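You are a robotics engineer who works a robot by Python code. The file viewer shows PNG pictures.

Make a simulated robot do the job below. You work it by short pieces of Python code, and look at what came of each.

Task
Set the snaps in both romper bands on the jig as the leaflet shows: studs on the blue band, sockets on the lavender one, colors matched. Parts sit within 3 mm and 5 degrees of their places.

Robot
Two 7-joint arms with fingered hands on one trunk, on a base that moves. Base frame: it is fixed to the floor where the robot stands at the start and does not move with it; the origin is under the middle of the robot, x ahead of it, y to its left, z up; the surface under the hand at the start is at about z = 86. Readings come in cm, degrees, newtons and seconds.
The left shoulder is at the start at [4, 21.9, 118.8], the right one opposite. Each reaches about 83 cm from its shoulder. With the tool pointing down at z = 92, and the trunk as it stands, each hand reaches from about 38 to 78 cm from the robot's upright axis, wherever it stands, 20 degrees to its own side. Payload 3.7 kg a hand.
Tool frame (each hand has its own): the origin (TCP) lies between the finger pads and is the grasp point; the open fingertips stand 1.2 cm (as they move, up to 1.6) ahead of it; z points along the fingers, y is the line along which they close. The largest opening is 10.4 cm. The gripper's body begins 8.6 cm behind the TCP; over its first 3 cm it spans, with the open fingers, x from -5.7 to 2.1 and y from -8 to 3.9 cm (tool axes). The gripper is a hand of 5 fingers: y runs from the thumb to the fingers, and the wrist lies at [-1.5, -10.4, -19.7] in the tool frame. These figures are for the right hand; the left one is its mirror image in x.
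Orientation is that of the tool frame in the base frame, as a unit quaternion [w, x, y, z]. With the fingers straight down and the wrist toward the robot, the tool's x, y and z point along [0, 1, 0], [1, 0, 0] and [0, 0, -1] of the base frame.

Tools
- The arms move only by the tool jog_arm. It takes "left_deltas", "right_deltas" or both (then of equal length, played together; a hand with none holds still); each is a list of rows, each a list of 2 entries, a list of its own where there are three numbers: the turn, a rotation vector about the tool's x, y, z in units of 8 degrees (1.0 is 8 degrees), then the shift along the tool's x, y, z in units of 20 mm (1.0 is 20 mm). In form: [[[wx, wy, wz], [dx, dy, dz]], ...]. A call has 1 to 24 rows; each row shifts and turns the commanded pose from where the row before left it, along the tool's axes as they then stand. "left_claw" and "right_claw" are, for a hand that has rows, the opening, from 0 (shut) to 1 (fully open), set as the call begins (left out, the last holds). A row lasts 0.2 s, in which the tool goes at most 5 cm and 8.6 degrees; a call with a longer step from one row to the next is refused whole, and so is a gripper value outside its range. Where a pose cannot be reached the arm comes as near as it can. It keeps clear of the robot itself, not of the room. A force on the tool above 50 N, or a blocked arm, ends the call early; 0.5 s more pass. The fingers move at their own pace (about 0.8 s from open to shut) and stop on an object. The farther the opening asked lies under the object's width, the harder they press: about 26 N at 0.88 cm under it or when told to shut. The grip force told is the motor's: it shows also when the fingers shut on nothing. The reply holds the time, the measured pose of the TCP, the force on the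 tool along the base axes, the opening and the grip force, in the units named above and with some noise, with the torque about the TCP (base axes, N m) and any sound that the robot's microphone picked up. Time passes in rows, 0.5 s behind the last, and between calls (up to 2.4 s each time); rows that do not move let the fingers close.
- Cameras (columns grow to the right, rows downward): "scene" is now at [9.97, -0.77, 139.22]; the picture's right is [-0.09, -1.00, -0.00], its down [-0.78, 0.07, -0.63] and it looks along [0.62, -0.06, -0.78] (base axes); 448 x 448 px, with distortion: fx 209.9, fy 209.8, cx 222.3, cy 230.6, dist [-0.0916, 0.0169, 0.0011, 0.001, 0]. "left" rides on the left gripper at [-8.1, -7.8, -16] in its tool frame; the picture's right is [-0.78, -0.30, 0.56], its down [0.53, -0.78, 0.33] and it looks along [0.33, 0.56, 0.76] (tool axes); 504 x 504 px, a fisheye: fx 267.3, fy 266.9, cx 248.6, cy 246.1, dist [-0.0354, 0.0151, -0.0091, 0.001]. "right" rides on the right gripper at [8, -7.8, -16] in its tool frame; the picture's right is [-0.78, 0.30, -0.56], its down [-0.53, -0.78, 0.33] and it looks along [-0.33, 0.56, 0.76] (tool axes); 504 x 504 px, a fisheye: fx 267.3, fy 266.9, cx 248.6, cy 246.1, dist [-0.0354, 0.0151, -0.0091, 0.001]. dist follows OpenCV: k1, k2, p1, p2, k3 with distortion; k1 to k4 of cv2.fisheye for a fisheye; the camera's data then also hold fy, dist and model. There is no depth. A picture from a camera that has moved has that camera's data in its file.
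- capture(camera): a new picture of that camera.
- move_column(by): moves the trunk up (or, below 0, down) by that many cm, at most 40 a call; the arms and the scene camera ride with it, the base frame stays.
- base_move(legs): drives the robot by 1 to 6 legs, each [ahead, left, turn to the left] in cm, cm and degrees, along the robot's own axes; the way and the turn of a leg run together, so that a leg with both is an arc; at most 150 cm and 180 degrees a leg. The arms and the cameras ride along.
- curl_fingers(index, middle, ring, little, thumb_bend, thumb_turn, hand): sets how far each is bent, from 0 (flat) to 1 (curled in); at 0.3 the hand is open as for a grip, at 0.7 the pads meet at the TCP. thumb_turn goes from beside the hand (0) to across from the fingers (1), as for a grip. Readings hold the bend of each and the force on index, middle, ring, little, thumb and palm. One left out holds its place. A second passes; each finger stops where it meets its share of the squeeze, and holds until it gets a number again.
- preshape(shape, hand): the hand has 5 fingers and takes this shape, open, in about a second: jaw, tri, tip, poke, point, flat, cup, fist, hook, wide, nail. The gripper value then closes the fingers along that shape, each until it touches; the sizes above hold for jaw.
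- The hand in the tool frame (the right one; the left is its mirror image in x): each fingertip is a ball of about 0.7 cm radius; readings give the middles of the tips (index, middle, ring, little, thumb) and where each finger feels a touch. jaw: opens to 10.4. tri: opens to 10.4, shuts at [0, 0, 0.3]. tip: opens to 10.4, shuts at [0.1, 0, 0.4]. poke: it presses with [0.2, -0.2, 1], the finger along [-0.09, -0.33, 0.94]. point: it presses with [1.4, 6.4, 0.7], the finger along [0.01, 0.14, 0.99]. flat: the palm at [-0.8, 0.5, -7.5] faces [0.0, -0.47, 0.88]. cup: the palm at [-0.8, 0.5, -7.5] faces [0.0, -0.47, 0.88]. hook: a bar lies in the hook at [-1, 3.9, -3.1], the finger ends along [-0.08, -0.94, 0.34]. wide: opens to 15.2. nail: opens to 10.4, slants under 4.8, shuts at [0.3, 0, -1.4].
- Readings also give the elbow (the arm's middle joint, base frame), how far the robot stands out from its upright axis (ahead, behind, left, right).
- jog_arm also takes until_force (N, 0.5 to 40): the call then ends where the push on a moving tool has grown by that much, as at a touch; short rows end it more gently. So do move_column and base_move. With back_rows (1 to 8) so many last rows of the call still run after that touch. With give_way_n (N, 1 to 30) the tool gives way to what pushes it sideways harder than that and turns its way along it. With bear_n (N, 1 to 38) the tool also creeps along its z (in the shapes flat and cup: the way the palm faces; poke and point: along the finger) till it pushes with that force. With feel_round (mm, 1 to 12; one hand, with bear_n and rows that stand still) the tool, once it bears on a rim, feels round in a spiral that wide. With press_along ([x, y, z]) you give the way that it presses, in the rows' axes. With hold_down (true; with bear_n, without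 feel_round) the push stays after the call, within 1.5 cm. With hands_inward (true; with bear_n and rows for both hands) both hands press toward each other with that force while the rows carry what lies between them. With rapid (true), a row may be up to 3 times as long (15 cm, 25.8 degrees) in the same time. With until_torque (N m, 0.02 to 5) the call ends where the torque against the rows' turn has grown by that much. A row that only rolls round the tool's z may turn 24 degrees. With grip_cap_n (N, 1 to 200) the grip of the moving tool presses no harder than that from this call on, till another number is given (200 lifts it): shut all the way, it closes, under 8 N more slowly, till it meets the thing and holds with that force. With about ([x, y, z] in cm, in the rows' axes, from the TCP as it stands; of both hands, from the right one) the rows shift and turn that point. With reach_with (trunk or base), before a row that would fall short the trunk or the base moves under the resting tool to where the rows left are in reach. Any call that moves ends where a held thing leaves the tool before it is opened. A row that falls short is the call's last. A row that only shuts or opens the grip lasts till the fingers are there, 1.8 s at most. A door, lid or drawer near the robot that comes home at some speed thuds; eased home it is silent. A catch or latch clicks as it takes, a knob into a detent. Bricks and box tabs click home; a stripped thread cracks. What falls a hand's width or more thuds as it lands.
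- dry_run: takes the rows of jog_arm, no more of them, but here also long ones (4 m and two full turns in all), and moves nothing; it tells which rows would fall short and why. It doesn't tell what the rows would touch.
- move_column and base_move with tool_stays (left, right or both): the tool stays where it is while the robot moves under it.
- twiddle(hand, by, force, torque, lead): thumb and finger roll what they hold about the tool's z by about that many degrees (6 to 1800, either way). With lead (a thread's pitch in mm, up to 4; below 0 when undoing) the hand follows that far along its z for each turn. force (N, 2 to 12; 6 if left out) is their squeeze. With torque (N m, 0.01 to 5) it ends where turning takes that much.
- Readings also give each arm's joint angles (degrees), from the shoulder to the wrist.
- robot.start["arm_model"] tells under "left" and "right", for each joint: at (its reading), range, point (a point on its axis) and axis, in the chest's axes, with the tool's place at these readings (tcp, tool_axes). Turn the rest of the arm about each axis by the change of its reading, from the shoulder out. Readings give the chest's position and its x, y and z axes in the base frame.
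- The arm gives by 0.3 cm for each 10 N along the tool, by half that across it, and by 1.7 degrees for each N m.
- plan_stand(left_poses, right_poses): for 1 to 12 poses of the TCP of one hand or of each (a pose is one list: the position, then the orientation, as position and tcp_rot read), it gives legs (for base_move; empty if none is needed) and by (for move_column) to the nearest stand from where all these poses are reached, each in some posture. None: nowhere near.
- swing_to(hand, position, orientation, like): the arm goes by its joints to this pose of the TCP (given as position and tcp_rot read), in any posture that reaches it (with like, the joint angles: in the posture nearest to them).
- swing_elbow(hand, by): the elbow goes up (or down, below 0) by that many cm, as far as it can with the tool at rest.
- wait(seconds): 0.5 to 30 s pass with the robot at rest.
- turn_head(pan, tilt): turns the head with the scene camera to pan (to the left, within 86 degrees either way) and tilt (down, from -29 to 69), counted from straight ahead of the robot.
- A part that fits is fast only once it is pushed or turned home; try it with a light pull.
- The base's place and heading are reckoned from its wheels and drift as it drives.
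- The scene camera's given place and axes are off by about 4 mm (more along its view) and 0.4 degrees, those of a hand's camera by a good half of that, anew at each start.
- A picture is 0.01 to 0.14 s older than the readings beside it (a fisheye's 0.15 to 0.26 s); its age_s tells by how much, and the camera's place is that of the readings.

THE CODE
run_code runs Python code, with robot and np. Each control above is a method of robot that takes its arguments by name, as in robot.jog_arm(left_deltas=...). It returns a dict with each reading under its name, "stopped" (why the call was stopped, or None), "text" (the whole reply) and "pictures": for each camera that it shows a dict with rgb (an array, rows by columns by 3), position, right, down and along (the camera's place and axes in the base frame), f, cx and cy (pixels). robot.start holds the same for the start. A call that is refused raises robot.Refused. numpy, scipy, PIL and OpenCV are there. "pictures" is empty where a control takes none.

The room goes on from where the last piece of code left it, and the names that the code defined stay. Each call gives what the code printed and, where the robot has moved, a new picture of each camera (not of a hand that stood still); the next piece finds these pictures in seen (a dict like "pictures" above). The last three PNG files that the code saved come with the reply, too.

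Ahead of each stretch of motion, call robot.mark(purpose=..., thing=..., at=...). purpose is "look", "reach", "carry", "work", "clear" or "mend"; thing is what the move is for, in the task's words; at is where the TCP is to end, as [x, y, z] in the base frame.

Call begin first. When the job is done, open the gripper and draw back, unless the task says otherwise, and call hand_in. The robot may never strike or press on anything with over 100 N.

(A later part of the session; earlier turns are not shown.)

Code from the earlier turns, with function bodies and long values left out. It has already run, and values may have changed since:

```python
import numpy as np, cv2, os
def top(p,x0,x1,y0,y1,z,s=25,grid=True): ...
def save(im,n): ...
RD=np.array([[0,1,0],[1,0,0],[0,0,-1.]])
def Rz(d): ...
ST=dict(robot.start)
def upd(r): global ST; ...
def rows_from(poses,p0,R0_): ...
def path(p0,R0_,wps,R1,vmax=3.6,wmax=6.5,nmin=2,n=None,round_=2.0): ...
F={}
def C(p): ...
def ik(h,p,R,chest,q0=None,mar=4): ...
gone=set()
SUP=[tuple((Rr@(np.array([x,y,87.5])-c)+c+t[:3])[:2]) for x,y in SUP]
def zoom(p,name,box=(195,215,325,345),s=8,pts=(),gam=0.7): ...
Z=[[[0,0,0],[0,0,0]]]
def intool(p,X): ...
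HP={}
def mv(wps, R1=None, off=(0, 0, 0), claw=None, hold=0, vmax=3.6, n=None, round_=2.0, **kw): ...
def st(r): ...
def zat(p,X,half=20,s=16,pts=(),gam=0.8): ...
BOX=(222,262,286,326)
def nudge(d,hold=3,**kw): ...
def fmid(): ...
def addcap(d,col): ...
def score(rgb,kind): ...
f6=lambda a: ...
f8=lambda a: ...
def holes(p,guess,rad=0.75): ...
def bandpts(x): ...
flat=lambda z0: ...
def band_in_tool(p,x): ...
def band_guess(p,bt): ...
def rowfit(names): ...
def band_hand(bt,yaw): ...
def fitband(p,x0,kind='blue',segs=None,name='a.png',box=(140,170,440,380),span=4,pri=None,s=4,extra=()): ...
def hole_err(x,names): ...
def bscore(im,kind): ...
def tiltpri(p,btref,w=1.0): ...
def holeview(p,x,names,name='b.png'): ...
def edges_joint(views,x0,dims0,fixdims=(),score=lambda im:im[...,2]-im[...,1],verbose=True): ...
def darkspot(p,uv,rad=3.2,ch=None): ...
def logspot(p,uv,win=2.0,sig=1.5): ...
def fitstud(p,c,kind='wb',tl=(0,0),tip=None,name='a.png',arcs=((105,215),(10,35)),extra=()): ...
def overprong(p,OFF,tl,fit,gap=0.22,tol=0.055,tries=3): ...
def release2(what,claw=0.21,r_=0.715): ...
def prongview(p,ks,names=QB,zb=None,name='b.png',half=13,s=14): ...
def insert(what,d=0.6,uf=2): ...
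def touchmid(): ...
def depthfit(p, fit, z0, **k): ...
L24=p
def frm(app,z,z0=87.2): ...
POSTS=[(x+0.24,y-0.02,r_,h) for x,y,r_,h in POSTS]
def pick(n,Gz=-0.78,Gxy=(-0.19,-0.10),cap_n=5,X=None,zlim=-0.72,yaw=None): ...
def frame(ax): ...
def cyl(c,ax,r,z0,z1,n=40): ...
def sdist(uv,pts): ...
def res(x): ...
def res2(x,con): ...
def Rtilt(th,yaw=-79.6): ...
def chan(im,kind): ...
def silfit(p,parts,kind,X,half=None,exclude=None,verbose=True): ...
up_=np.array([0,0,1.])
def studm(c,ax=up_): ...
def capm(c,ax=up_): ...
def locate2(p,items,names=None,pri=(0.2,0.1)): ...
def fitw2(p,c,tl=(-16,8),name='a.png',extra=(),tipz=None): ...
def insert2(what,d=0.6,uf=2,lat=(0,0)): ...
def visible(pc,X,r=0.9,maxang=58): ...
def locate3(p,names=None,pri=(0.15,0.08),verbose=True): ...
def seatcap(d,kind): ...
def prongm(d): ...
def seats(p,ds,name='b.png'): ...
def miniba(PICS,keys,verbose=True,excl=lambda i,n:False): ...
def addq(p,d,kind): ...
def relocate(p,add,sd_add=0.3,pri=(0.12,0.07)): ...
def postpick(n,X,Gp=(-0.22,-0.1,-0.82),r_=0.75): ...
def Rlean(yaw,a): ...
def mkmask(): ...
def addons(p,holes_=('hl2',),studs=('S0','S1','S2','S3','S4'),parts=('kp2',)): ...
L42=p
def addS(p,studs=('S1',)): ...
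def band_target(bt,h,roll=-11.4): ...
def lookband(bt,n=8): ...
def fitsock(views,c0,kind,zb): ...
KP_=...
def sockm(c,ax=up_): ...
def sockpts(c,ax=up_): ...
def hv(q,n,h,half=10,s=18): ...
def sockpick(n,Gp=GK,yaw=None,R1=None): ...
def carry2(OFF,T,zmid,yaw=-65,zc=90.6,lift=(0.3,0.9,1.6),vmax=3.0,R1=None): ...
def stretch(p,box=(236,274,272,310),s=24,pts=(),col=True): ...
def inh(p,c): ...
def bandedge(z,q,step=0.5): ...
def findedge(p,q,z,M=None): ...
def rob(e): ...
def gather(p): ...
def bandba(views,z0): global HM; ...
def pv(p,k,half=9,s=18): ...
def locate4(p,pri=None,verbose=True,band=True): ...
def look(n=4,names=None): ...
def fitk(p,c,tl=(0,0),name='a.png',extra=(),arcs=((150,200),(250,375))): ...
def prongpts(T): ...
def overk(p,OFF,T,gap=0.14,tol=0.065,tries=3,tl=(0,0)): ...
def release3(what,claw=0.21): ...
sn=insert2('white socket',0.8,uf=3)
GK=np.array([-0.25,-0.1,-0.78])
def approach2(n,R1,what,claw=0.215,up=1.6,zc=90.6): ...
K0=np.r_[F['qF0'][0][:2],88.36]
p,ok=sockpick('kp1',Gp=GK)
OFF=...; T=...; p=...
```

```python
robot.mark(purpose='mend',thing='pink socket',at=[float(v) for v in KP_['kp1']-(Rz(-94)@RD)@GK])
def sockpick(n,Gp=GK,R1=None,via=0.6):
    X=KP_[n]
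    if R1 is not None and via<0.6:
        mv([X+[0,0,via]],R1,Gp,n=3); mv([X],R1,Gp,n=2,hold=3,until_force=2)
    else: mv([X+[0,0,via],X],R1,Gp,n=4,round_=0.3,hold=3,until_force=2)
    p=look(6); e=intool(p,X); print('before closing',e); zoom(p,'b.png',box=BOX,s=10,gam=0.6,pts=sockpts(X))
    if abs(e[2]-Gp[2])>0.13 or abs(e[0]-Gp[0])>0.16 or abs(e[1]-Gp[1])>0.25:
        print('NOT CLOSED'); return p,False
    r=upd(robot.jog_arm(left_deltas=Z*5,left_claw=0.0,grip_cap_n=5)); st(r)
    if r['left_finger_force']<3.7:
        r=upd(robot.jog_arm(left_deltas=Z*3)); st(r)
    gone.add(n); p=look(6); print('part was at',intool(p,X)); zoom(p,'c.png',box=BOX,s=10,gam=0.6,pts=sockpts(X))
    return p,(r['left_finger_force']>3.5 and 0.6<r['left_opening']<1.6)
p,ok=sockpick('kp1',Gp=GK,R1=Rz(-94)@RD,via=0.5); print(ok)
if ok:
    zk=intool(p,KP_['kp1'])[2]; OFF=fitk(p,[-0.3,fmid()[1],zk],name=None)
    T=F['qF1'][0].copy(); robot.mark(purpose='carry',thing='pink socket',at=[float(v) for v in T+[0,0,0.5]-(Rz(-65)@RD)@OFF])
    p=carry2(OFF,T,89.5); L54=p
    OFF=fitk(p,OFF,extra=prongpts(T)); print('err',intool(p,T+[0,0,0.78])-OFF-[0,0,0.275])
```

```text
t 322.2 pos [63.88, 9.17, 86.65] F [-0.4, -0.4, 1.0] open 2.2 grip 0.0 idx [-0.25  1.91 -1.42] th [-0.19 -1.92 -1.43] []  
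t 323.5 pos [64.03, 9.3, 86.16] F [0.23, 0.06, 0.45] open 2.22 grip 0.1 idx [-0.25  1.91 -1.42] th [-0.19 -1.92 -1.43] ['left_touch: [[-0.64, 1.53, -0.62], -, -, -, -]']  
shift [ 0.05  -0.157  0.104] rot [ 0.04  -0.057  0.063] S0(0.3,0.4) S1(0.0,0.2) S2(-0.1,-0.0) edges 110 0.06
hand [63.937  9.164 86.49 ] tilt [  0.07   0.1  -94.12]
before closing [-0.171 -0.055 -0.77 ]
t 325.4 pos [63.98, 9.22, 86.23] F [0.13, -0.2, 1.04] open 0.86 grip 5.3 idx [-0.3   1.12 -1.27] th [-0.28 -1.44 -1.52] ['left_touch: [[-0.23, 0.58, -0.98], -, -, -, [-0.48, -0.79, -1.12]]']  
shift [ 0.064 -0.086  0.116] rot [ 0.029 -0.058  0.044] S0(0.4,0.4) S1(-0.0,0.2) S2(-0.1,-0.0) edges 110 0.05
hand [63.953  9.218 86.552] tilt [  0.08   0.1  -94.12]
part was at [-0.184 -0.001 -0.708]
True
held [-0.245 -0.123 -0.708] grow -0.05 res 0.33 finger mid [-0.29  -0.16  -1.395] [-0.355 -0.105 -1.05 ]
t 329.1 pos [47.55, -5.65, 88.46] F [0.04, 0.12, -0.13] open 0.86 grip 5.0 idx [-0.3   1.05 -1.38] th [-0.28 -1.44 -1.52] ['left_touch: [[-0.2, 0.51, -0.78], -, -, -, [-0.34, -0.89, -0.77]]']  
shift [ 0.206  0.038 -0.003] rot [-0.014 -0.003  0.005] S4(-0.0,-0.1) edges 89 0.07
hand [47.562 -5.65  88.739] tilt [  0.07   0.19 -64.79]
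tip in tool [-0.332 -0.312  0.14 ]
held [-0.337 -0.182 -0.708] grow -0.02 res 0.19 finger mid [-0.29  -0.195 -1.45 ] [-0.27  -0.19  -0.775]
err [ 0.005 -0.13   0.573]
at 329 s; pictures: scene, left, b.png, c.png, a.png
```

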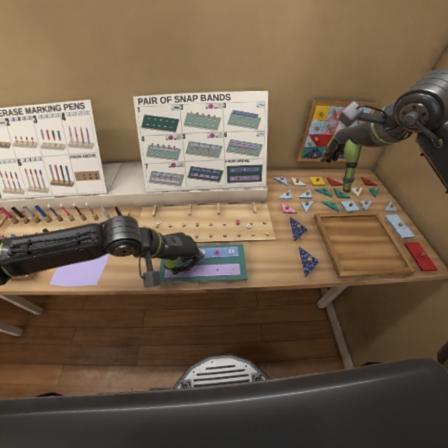

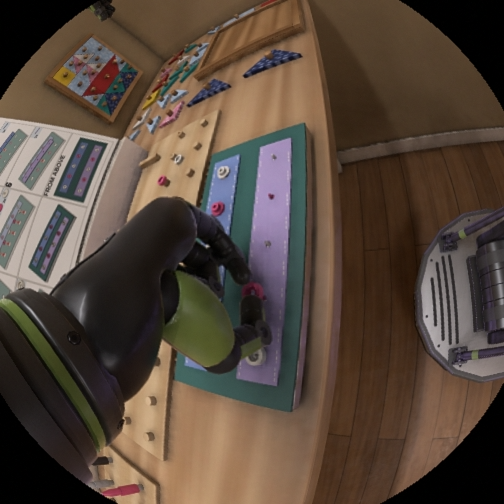

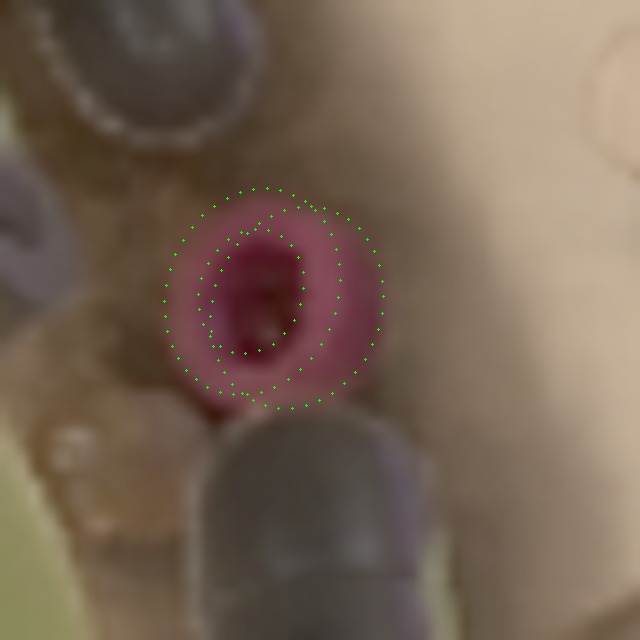

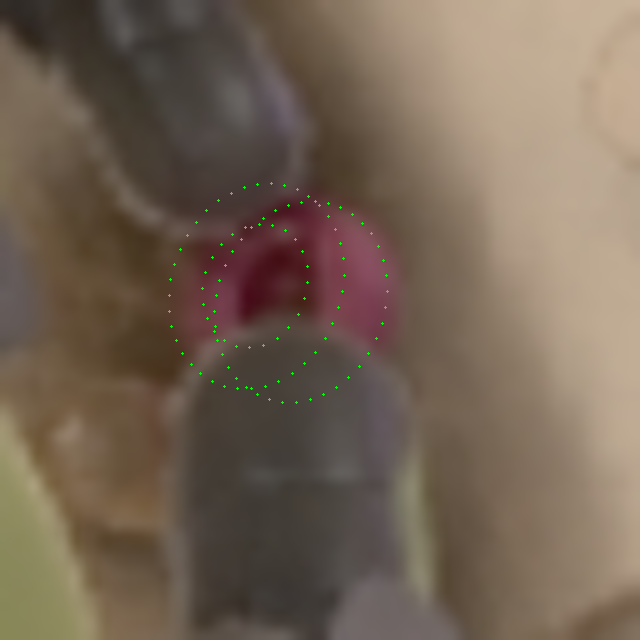

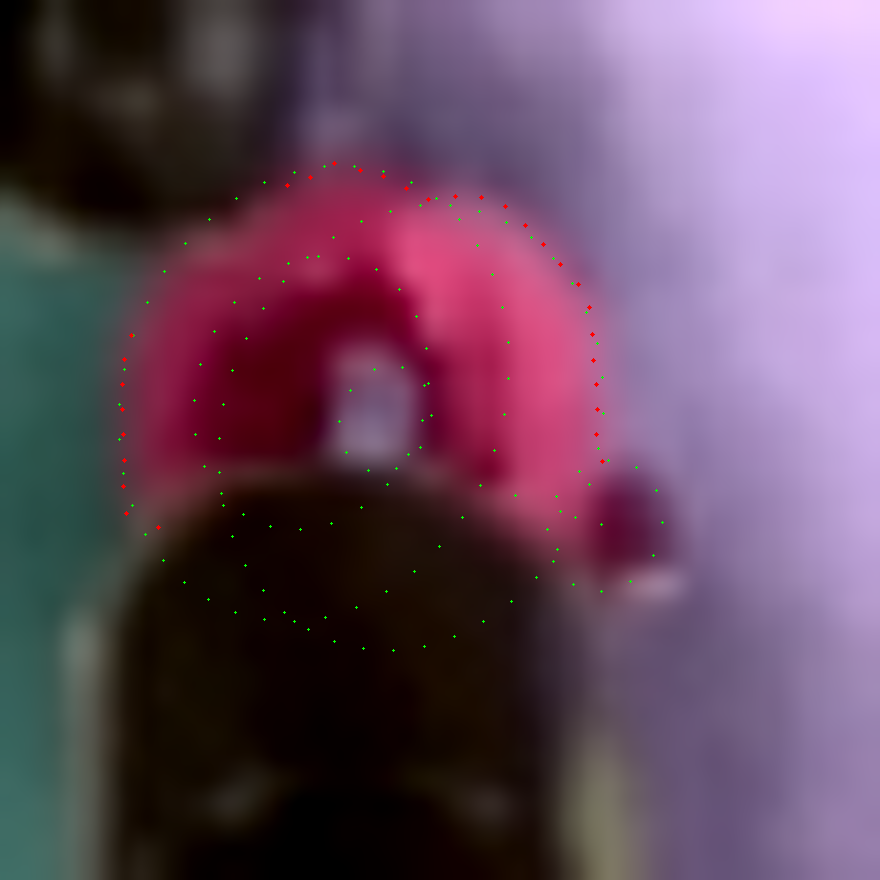

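```python
p,OFF,ok=overk(p,OFF,T); print(ok)
if ok:
    import shutil; shutil.copy('a.png','b.png') if False else None
    sn=insert2('pink socket',0.8,uf=3); print(sn)
    if sn: p=release3('pink socket')
    else:
        p=look(8); OFF2=fitk(p,OFF,extra=prongpts(T)); print(intool(p,T+[0,0,0.78])-OFF2-[0,0,0.275])
```

```text
t 330.2 pos [47.32, -5.59, 88.04] F [-0.03, -0.05, -0.09] open 0.86 grip 4.6 idx [-0.3   1.05 -1.38] th [-0.28 -1.44 -1.52] ['left_touch: [[-0.2, 0.52, -0.78], -, -, -, [-0.25, -0.89, -0.79]]']  
shift [0.085 0.086 0.1  ] rot [-0.004  0.023  0.059] S4(-0.1,-0.1) edges 82 0.07
hand [47.502 -5.542 88.309] tilt [  0.01   0.3  -64.75]
held [-0.305 -0.195 -0.708] grow 0.29 res 0.15 finger mid [-0.29  -0.195 -1.45 ] [-0.225 -0.185 -0.785]
err [-0.02   0.004  0.144]
True
t 331.8 pos [47.39, -5.59, 87.59] F [-1.1, 2.5, 0.0] open 0.86 grip 5.1 idx [-0.3   1.05 -1.38] th [-0.28 -1.44 -1.52] ['left_touch: [[-0.18, 0.47, -0.82], -, -, -, [-0.29, -0.86, -0.8]]', 'heard: snap'] STOP stopped in row 5 (left hand): the force on the tool changed by as much as was asked; the commanded pose now lies on the row's line, as far along as the tool got
True
t 333.3 pos [47.43, -5.57, 87.52] F [-0.28, 0.53, 0.13] open 2.23 grip 0.0 idx [-0.16  1.77 -1.33] th [-0.31 -1.93 -1.53] []  
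shift [ 0.119  0.041 -0.089] rot [-0.015  0.029  0.031] S4(-0.1,-0.2) edges 80 0.07
hand [47.533 -5.565 87.794] tilt [ -0.     0.11 -64.79]
at 333 s; pictures: scene, left, a.png
```

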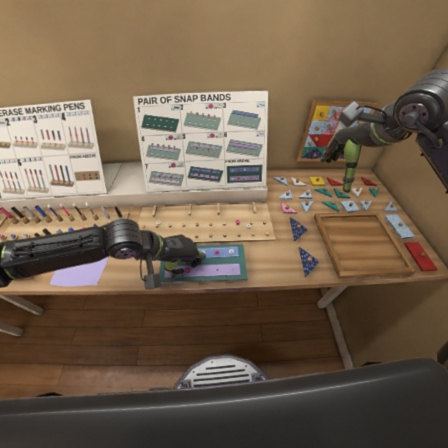

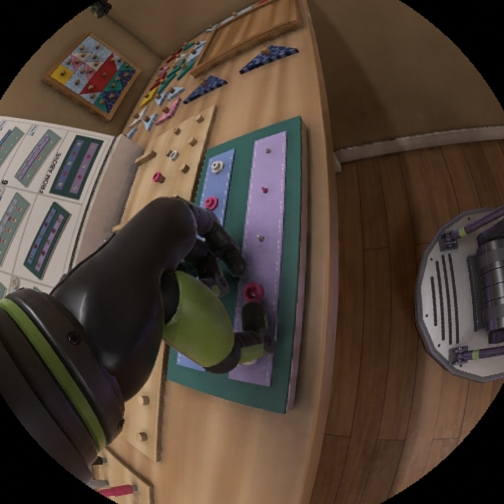

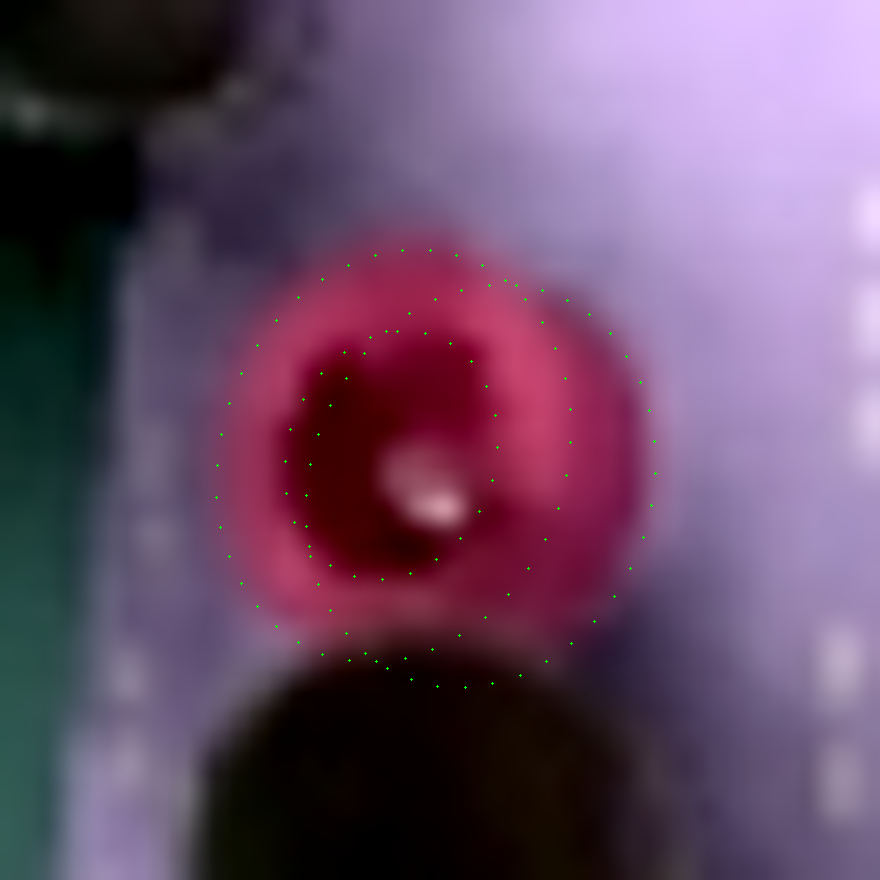

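```python
def clear2(n,yaw,lift=0.15,half=1.88,gone_=None,lean=0,verbose=False):
    X=KP_[n]; R=Rlean(yaw,-lean); zt=86.98
    S=[(-0.28,-s,-1.5,0.8) for s in(1.4,half)]+[(-0.3,-half-2.7*t,-1.5-0.65*t,0.85) for t in np.linspace(0,1,8)]+[(-0.28,s,-1.38,0.7) for s in(1.1,half)]+[(-0.28+0.1*t,half+2.2*t,-1.38-0.95*t,0.78) for t in np.linspace(0,1,7)]+[(-0.2,half+2.2+1.0*t,-2.33-2.3*t,0.85) for t in np.linspace(0,1,4)]
    P_=X-R@np.array([-0.25,-0.1,-0.93+lift]); S=np.array(S); Cc=P_+S[:,:3]@R.T
    ob=[(x,y,0.5,zt+0.78) for x,y,_,_ in POSTS]+[(x,y,0.1,zt+1.15) for x,y,_,h in POSTS if h>1]+[(x+0.1+0.4*k,y,0.45,zt+1.12) for x,y in SUP for k in range(10)]
    g=gone if gone_ is None else gone_
    ob+=[(*KP_[m][:2],0.73,KP_[m][2]+0.28) for m in KP_ if m!=n and m not in g]; ob=np.array(ob); ob=ob[np.hypot(ob[:,0]-X[0],ob[:,1]-X[1])>0.5]
    D_=np.hypot(np.maximum(np.hypot(ob[None,:,0]-Cc[:,None,0],ob[None,:,1]-Cc[:,None,1])-ob[None,:,2],0),np.maximum(Cc[:,None,2]-ob[None,:,3],0))-S[:,3:4]
    i,j=np.unravel_index(D_.argmin(),D_.shape)
    if verbose: print(S[i],ob[j],'floor',(Cc[:,2]-S[:,3]).min()-zt)
    return D_.min()
gone.discard('kp1'); print('check',clear2('kp1',-80,lift=0.48,verbose=True),clear2('kp1',-94)); gone.add('kp1')
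ch=np.array(ST['chest position'])
for n,gg in (('kw1',gone),('kp2',gone),('kw3',gone|{'kp2'})):
    for lean in ((0,) if n!='kw3' else (0,6,10)):
        o=[]
        for y in range(-135,50,5):
            c_=clear2(n,y,gone_=gg,lean=lean)
            if c_>-0.05:
                X=KP_[n]; e,q=ik('left',np.array([X[0],X[1],86.4]),Rlean(y,-lean),ch); o.append('%d:%.2f%s'%(y,c_,'' if e<0.05 and q[3]>22 else '(X)'))
        print(n,lean,' '.join(o))
```

```text
[-0.2   4.08 -2.33  0.85] [65.012  5.008  0.1   88.13 ] floor 0.4299999999999926
check 0.22942912224266354 0.5133349016194282
kw1 0 -130:0.01(X) -125:0.12(X) -105:0.08 -100:0.33 -95:0.52 -90:0.32 -85:0.12 -70:-0.01
kp2 0 -135:0.83(X) -130:0.75(X) -125:0.69(X) -120:0.66(X) -115:0.64(X) -110:0.66(X) -105:0.69 -100:0.50 -95:0.38 -90:0.35 -85:0.41 -80:0.56 -75:0.78 -70:1.01 -65:1.22 -60:1.45 -55:1.58 -50:1.48 -45:1.46 -40:1.51 -35:1.64 -30:1.43 -25:1.18 -20:0.98 -15:0.83 -10:0.75 -5:0.72 0:0.73 5:0.79 10:0.91 15:1.08 20:1.31 25:1.32 30:1.15 35:1.01 40:0.87 45:0.76(X)
kw3 0 -135:0.25(X) -130:0.02(X) -95:0.02 -90:-0.03 30:0.04 35:0.27(X) 40:0.50(X) 45:0.37(X)
kw3 6 -135:0.46(X) -130:0.30(X) -125:0.14(X) -120:-0.05(X) -105:-0.05(X) -100:0.14 -95:0.08 -90:-0.02 10:-0.02 15:0.01 20:0.06 25:0.15 30:0.29 35:0.46(X) 40:0.49(X) 45:0.22(X)
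kw3 10 -135:0.62(X) -130:0.48(X) -125:0.32(X) -120:0.18(X) -115:0.11(X) -110:0.11(X) -105:0.18(X) -100:0.20 -95:0.09 -90:-0.01 10:-0.01 15:0.10 20:0.20 25:0.30 30:0.40 35:0.50 40:0.47(X) 45:0.18(X)
at 333 s; pictures: none, as the robot has not moved
```

```python
p=approach2('kw1',Rz(-96)@RD,'white socket'); L55=p
if p is not None:
    K1=np.r_[F['qF1'][0][:2],88.36]; save(np.hstack([zat(p,K,half=14,s=20,pts=sockpts(K)) for K in (K0,K1)]),'b.png')
```

```text
t 336.0 pos [66.6, 4.54, 87.86] F [0.36, -0.27, -0.81] open 2.23 grip 0.1 idx [-0.16  1.77 -1.33] th [-0.31 -1.93 -1.53] []  
shift [ 0.138 -0.056  0.047] rot [-0.016 -0.02   0.005] S0(0.2,0.2) S1(-0.0,0.1) S2(-0.1,-0.0) S3(0.0,-0.0) edges 110 0.08
hand [66.69   4.571 88.148] tilt [  0.03  -0.09 -95.81]
part in tool [-0.169  0.037  0.887]
at 336 s; pictures: scene, left, a.png, b.png
```

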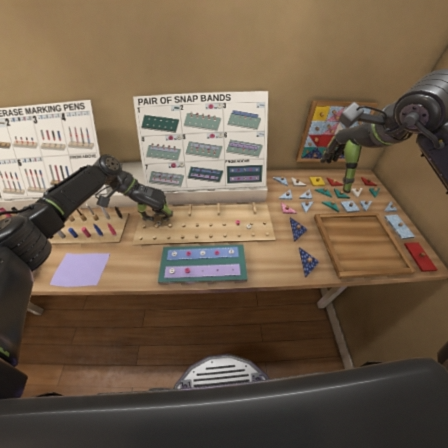

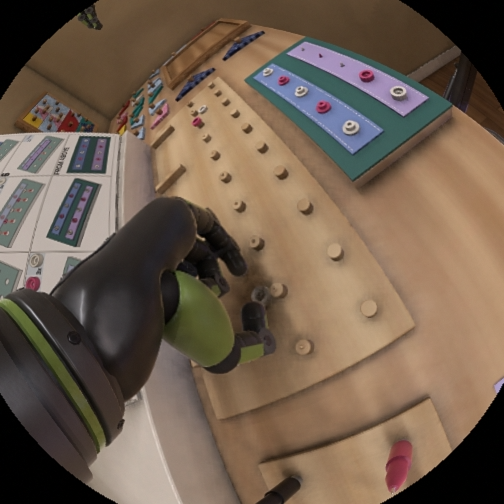

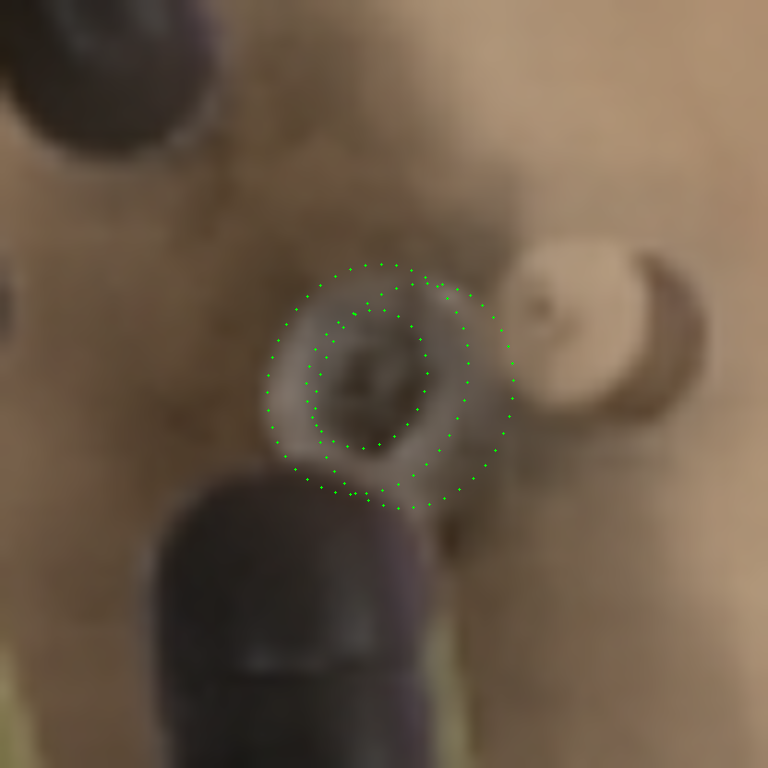

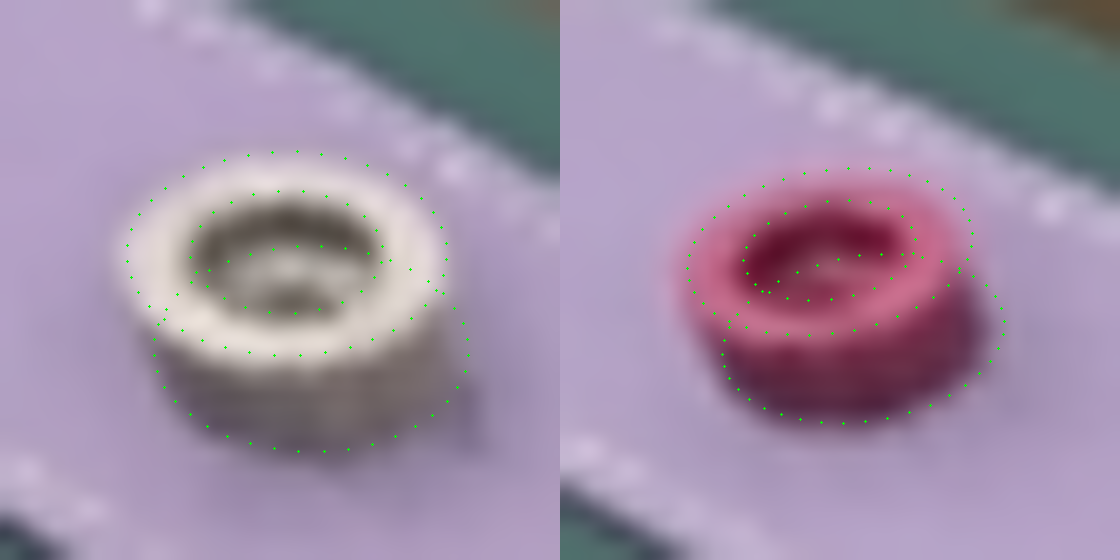

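```python
KP_['kw1'][:2]+=[0.0,0.03]
p,ok=sockpick('kw1',Gp=GK); print(ok)
if ok:
    zk=intool(p,KP_['kw1'])[2]; OFF=np.array([-0.32,fmid()[1]-0.02,zk])
    T=F['qF2'][0].copy(); robot.mark(purpose='carry',thing='white socket',at=[float(v) for v in T+[0,0,0.5]-(Rz(-65)@RD)@OFF])
    p=carry2(OFF,T,89.5); L56=p
    OFF=fitk(p,OFF,extra=prongpts(T)); print('err',intool(p,T+[0,0,0.78])-OFF-[0,0,0.275])
```

```text
t 337.6 pos [66.65, 4.44, 86.15] F [-0.26, -0.09, 1.35] open 2.23 grip 0.0 idx [-0.27  1.78 -1.37] th [-0.31 -1.93 -1.53] ['left_touch: [[-0.59, 1.31, -0.74], -, -, -, -]']  
shift [ 0.003 -0.151  0.06 ] rot [-0.019 -0.002  0.051] S0(0.3,0.4) S1(-0.1,0.2) S2(-0.1,0.0) S3(-0.0,0.0) edges 110 0.1
hand [66.757  4.453 86.44 ] tilt [  0.04   0.02 -96.17]
before closing [-0.249 -0.101 -0.82 ]
t 339.4 pos [66.68, 4.42, 86.16] F [-0.01, -0.02, 1.91] open 1.01 grip 4.3 idx [-0.38  1.13 -1.37] th [-0.32 -1.32 -1.55] ['left_touch: [[-0.18, 0.61, -0.95], -, -, -, [-0.39, -0.86, -1.21]]']  
shift [ 0.009 -0.139  0.062] rot [-0.013  0.004  0.044] S0(0.3,0.4) S1(-0.0,0.2) S2(-0.2,-0.0) S3(-0.0,0.0) edges 110 0.09
hand [66.795  4.44  86.46 ] tilt [  0.07   0.03 -96.18]
part was at [-0.288 -0.11  -0.8  ]
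True
t 343.3 pos [47.19, -9.75, 88.36] F [-0.18, 0.07, -0.02] open 0.82 grip 4.8 idx [-0.35  1.03 -1.41] th [-0.28 -1.26 -1.51] ['left_touch: [[-0.38, 0.52, -0.92], -, -, -, [-0.25, -0.84, -0.84]]']  
shift [0.025 0.005 0.015] rot [-0.019 -0.025  0.018] S0(0.3,0.0) edges 84 0.08
hand [47.3   -9.765 88.673] tilt [ -0.06   0.25 -65.13]
tip in tool [-0.319 -0.286  0.075]
held [-0.498 -0.203 -0.8  ] grow -0.04 res 0.1 finger mid [-0.315 -0.115 -1.46 ] [-0.315 -0.16  -0.88 ]
err [ 0.179 -0.083  0.599]
at 343 s; pictures: scene, left, b.png, c.png, a.png
```

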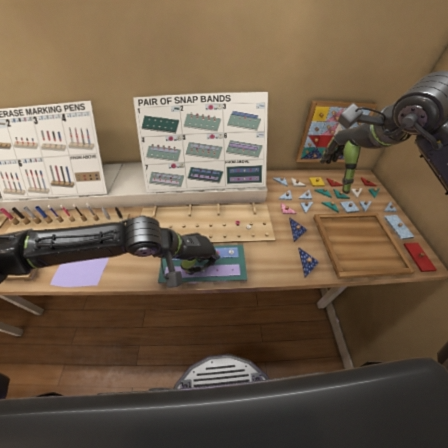

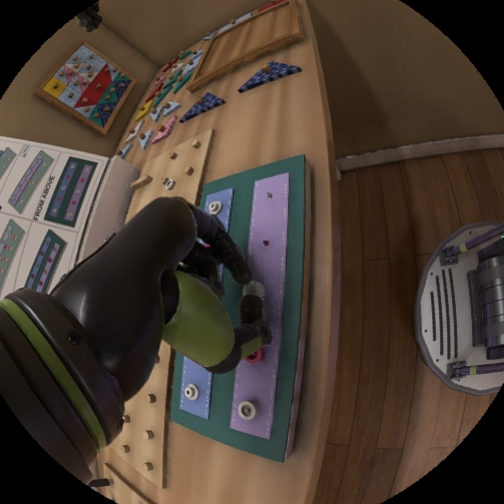

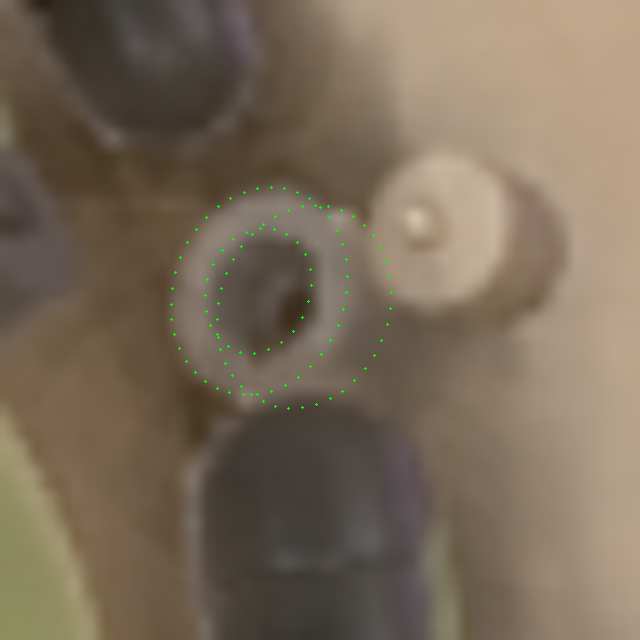

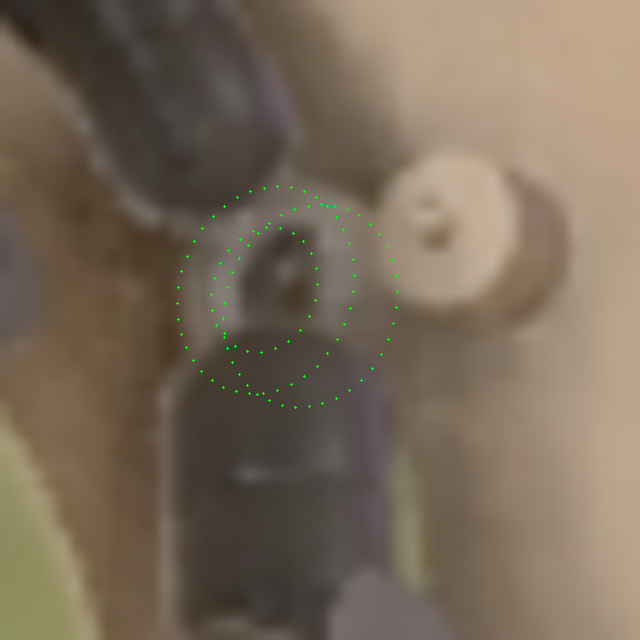

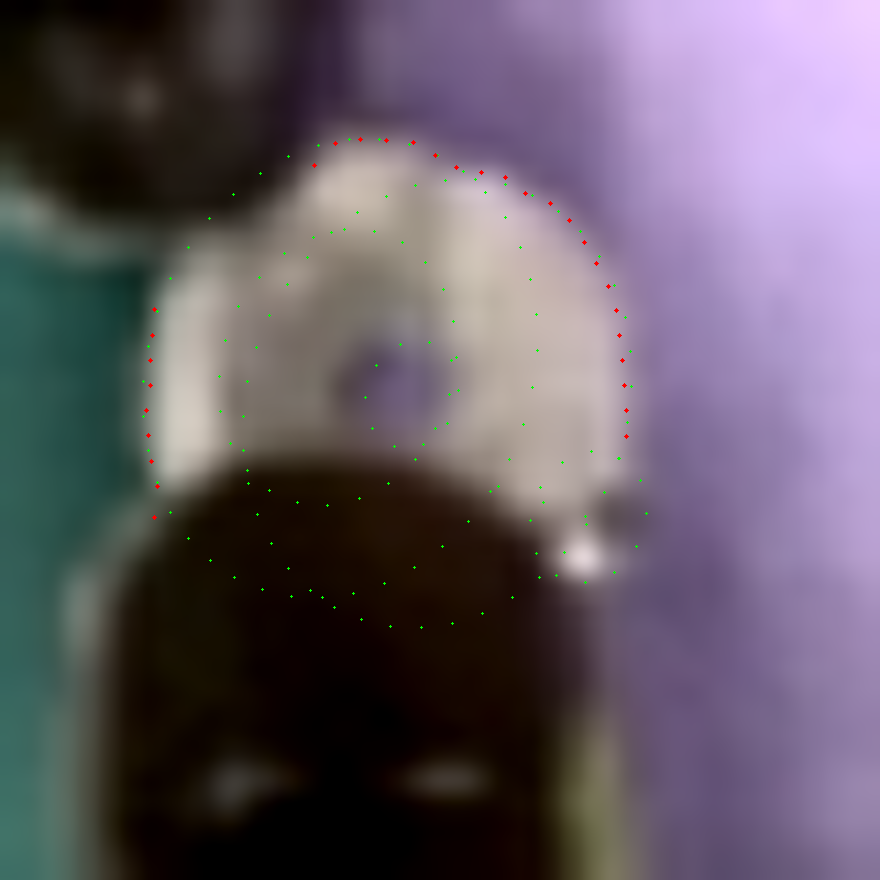

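```python
OFF=fitk(p,OFF+0.13*np.array([0.5,0.48,1]),name=None)
p,OFF,ok=overk(p,OFF,T); print(ok)
if ok:
    sn=insert2('white socket',0.8,uf=3); print(sn)
    if sn: p=release3('white socket')
    else:
        p=look(8); OFF2=fitk(p,OFF,extra=prongpts(T)); print(intool(p,T+[0,0,0.78])-OFF2-[0,0,0.275])
```

```text
held [-0.433 -0.133 -0.67 ] grow 0.0 res 0.09 finger mid [-0.315 -0.115 -1.46 ] [-0.315 -0.16  -0.88 ]
t 344.4 pos [47.19, -9.58, 87.9] F [-0.27, -0.13, 0.0] open 0.82 grip 4.8 idx [-0.35  1.03 -1.41] th [-0.28 -1.26 -1.51] ['left_touch: [[-0.34, 0.43, -0.94], -, -, -, [-0.27, -0.86, -0.91]]']  
shift [ 0.098 -0.061 -0.061] rot [-0.005 -0.008  0.031] S0(0.2,0.0) edges 83 0.08
hand [47.339 -9.599 88.318] tilt [ -0.02   0.18 -65.16]
held [-0.363 -0.083 -0.67 ] grow 0.03 res 0.24 finger mid [-0.315 -0.115 -1.46 ] [-0.305 -0.215 -0.925]
err [-0.063 -0.068  0.114]
t 345.3 pos [47.19, -9.71, 87.9] F [-0.21, -0.03, 0.54] open 0.82 grip 4.8 idx [-0.35  1.03 -1.41] th [-0.28 -1.26 -1.51] ['left_touch: [[-0.33, 0.46, -0.9], -, -, -, [-0.35, -0.79, -0.78]]']  
shift [ 0.027  0.001 -0.047] rot [-0.013 -0.003  0.041] S0(0.2,0.1) edges 81 0.07
hand [47.251 -9.562 88.327] tilt [  0.02   0.22 -65.11]
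held [-0.264  0.052 -0.67 ] grow -0.03 res 0.35 finger mid [-0.315 -0.115 -1.46 ] [-0.34  -0.165 -0.84 ]
err [-0.097 -0.133  0.123]
t 346.2 pos [47.03, -9.41, 88.04] F [0.14, -0.07, -0.18] open 0.82 grip 5.0 idx [-0.35  1.03 -1.41] th [-0.28 -1.26 -1.51] ['left_touch: [[-0.29, 0.49, -0.88], -, -, -, [-0.3, -0.78, -0.81]]']  
shift [ 0.15  -0.009  0.105] rot [-0.001 -0.031  0.002] S0(0.1,-0.0) edges 79 0.07
hand [47.117 -9.509 88.337] tilt [ -0.     0.28 -65.11]
held [-0.203  0.13  -0.67 ] grow 0.11 res 0.27 finger mid [-0.315 -0.115 -1.46 ] [-0.295 -0.145 -0.845]
err [-0.059 -0.107  0.132]
False
at 346 s; pictures: scene, left, a.png
```

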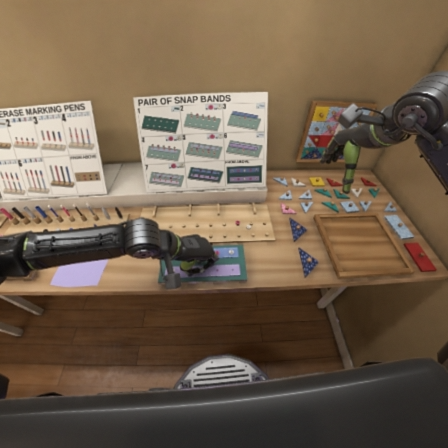

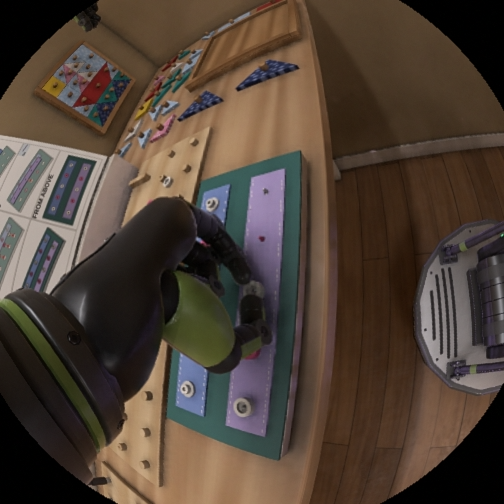

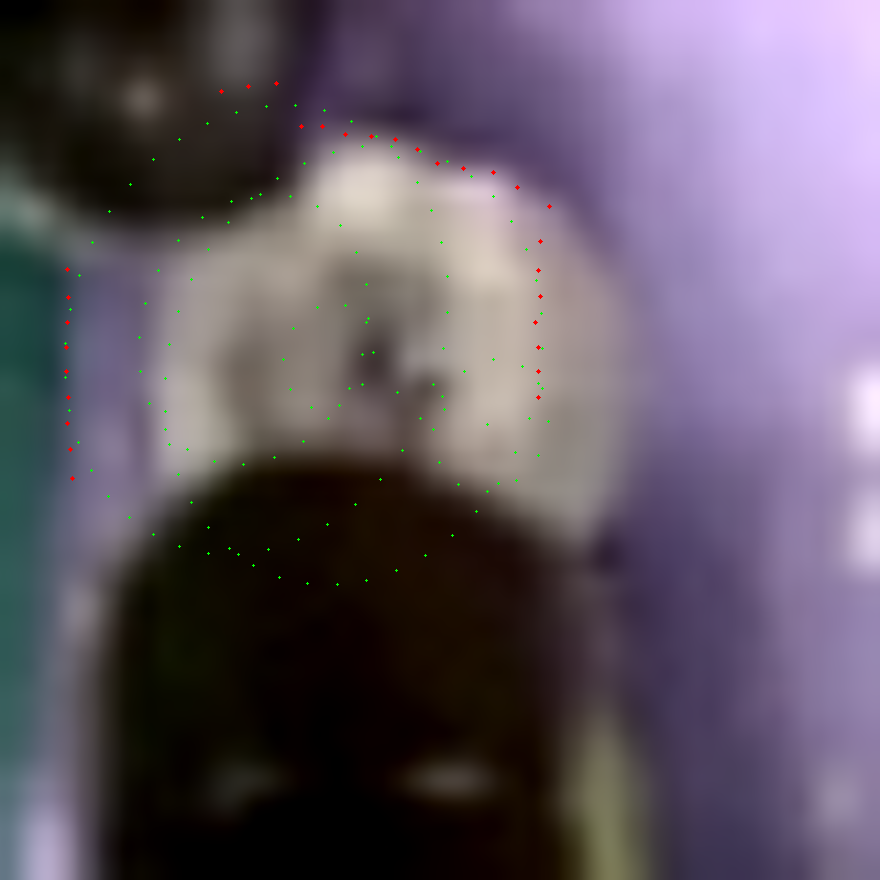

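```python
def showk(p,OFF,T,name='a.png'):
    Xc=inh(p,OFF); save(stretch(p,(236,274,276,314),22,pts=sockpts(Xc)+[cyl(Xc,up_,0.17,-0.15,-0.15,10)]+prongpts(T)),name)
def overk(p,OFF,T,gap=0.14,tol=0.065,tries=2):
    B=np.array([0,0,0.275]); e=intool(p,T+[0,0,0.78])-OFF-B
    for k in range(tries):
        dz=e[2]-gap
        if np.hypot(*e[:2])<tol and dz<0.15: break
        d=np.array([e[0],e[1],dz if abs(dz)>0.07 else 0])
        rows=[[[0,0,0],[float(v)/2*f for v in d]] for f in ((0.6,0.4) if np.linalg.norm(d)>0.25 else (1,))]
        r=upd(robot.jog_arm(left_deltas=rows+Z*3)); st(r)
        p=look(8); e=intool(p,T+[0,0,0.78])-OFF-B; print('err',e)
    showk(p,OFF,T,'b.png'); return p,np.hypot(*e[:2])<tol
OFF=np.array([-0.433,-0.133,-0.67])
robot.mark(purpose='mend',thing='white socket',at=[float(v) for v in T+[0,0,1.2]-HP['R']@OFF])
p,ok=overk(p,OFF,T,tol=0.07); print(ok)
```

```text
t 347.1 pos [47.17, -9.54, 88.06] F [-0.05, 0.48, -0.29] open 0.82 grip 4.7 idx [-0.35  1.03 -1.41] th [-0.28 -1.26 -1.51] ['left_touch: [[-0.3, 0.54, -0.93], -, -, -, [-0.34, -0.75, -0.85]]']  
shift [0.158 0.002 0.096] rot [-0.007  0.007  0.133] S0(0.2,0.1) edges 82 0.08
hand [47.352 -9.595 88.349] tilt [  0.21  -0.01 -64.74]
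err [-0.003 -0.024  0.142]
True
at 347 s; pictures: scene, b.png
```

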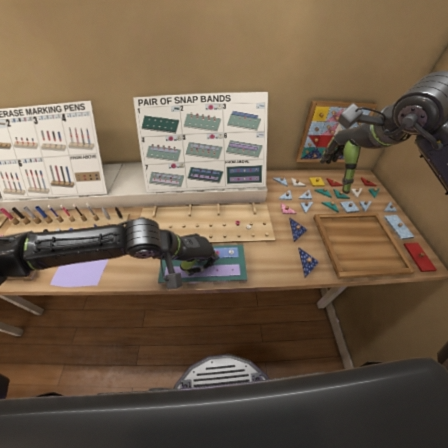

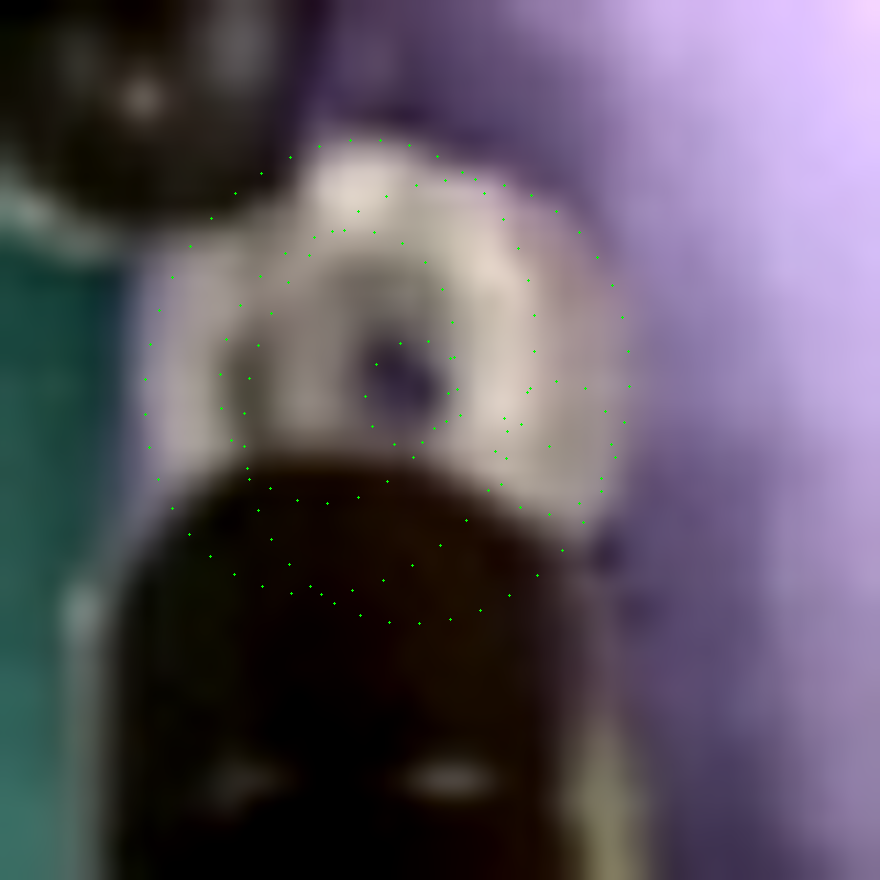

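```python
sn=insert2('white socket',0.8,uf=3); print(sn)
if sn: p=release3('white socket')
else:
    p=look(8); showk(p,OFF,T); print(intool(p,T+[0,0,0.78])-OFF-[0,0,0.275])
```

```text
t 348.6 pos [47.21, -9.57, 87.56] F [-0.6, 0.4, 0.1] open 0.83 grip 4.5 idx [-0.39  1.01 -1.27] th [-0.28 -1.26 -1.51] ['left_touch: [[-0.34, 0.46, -0.86], -, -, -, [-0.25, -0.84, -0.9]]', 'heard: snap'] STOP stopped in row 5 (left hand): the force on the tool changed by as much as was asked; the commanded pose now lies on the row's line, as far along as the tool got
True
t 350.1 pos [47.22, -9.58, 87.53] F [0.02, -0.02, 0.23] open 2.21 grip 0.1 idx [-0.28  1.8  -1.36] th [-0.17 -1.94 -1.47] []  
shift [ 0.009 -0.067  0.07 ] rot [0.009 0.02  0.089] S0(0.1,-0.2) edges 80 0.1
hand [47.327 -9.593 87.773] tilt [  0.21  -0.06 -64.69]
at 350 s; pictures: scene, left, a.png
```

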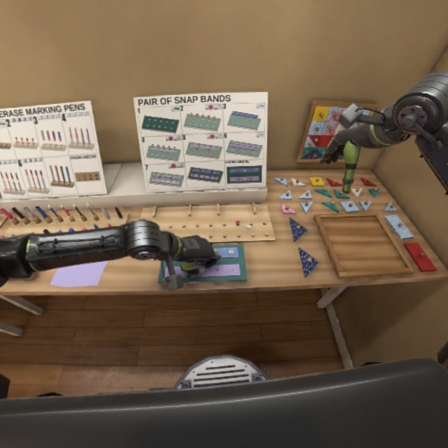

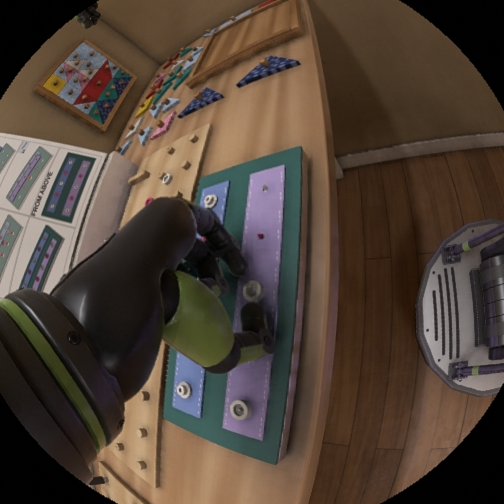

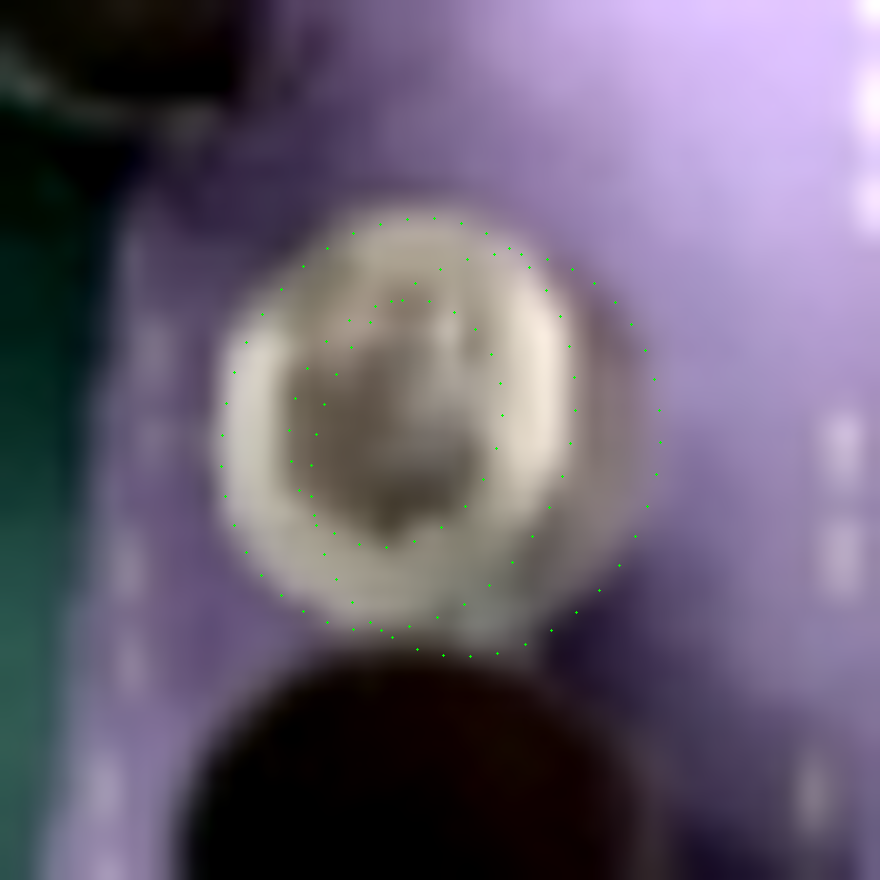

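```python
p=approach2('kp2',Rz(-65)@RD,'pink socket',up=1.5); L57=p
if p is not None:
    save(np.hstack([top(C(q),57,68,-32,-15,87.76,s=40) for q in (L42,L24)]),'b.png')
```

```text
t 352.6 pos [63.96, -21.62, 88.27] F [0.23, -0.08, -0.08] open 2.21 grip 0.1 idx [-0.28  1.8  -1.36] th [-0.17 -1.94 -1.47] []  
shift [ 0.099  0.197 -0.194] rot [-0.033  0.016 -0.014] kw3(-0.0,-0.1) S3(0.4,0.2) S4(-0.1,-0.1) edges 12 0.2
hand [ 64.01  -21.514  88.674] tilt [  0.08  -0.   -64.6 ]
part in tool [-0.312  0.026  0.653]
at 353 s; pictures: scene, left, a.png, b.png
```

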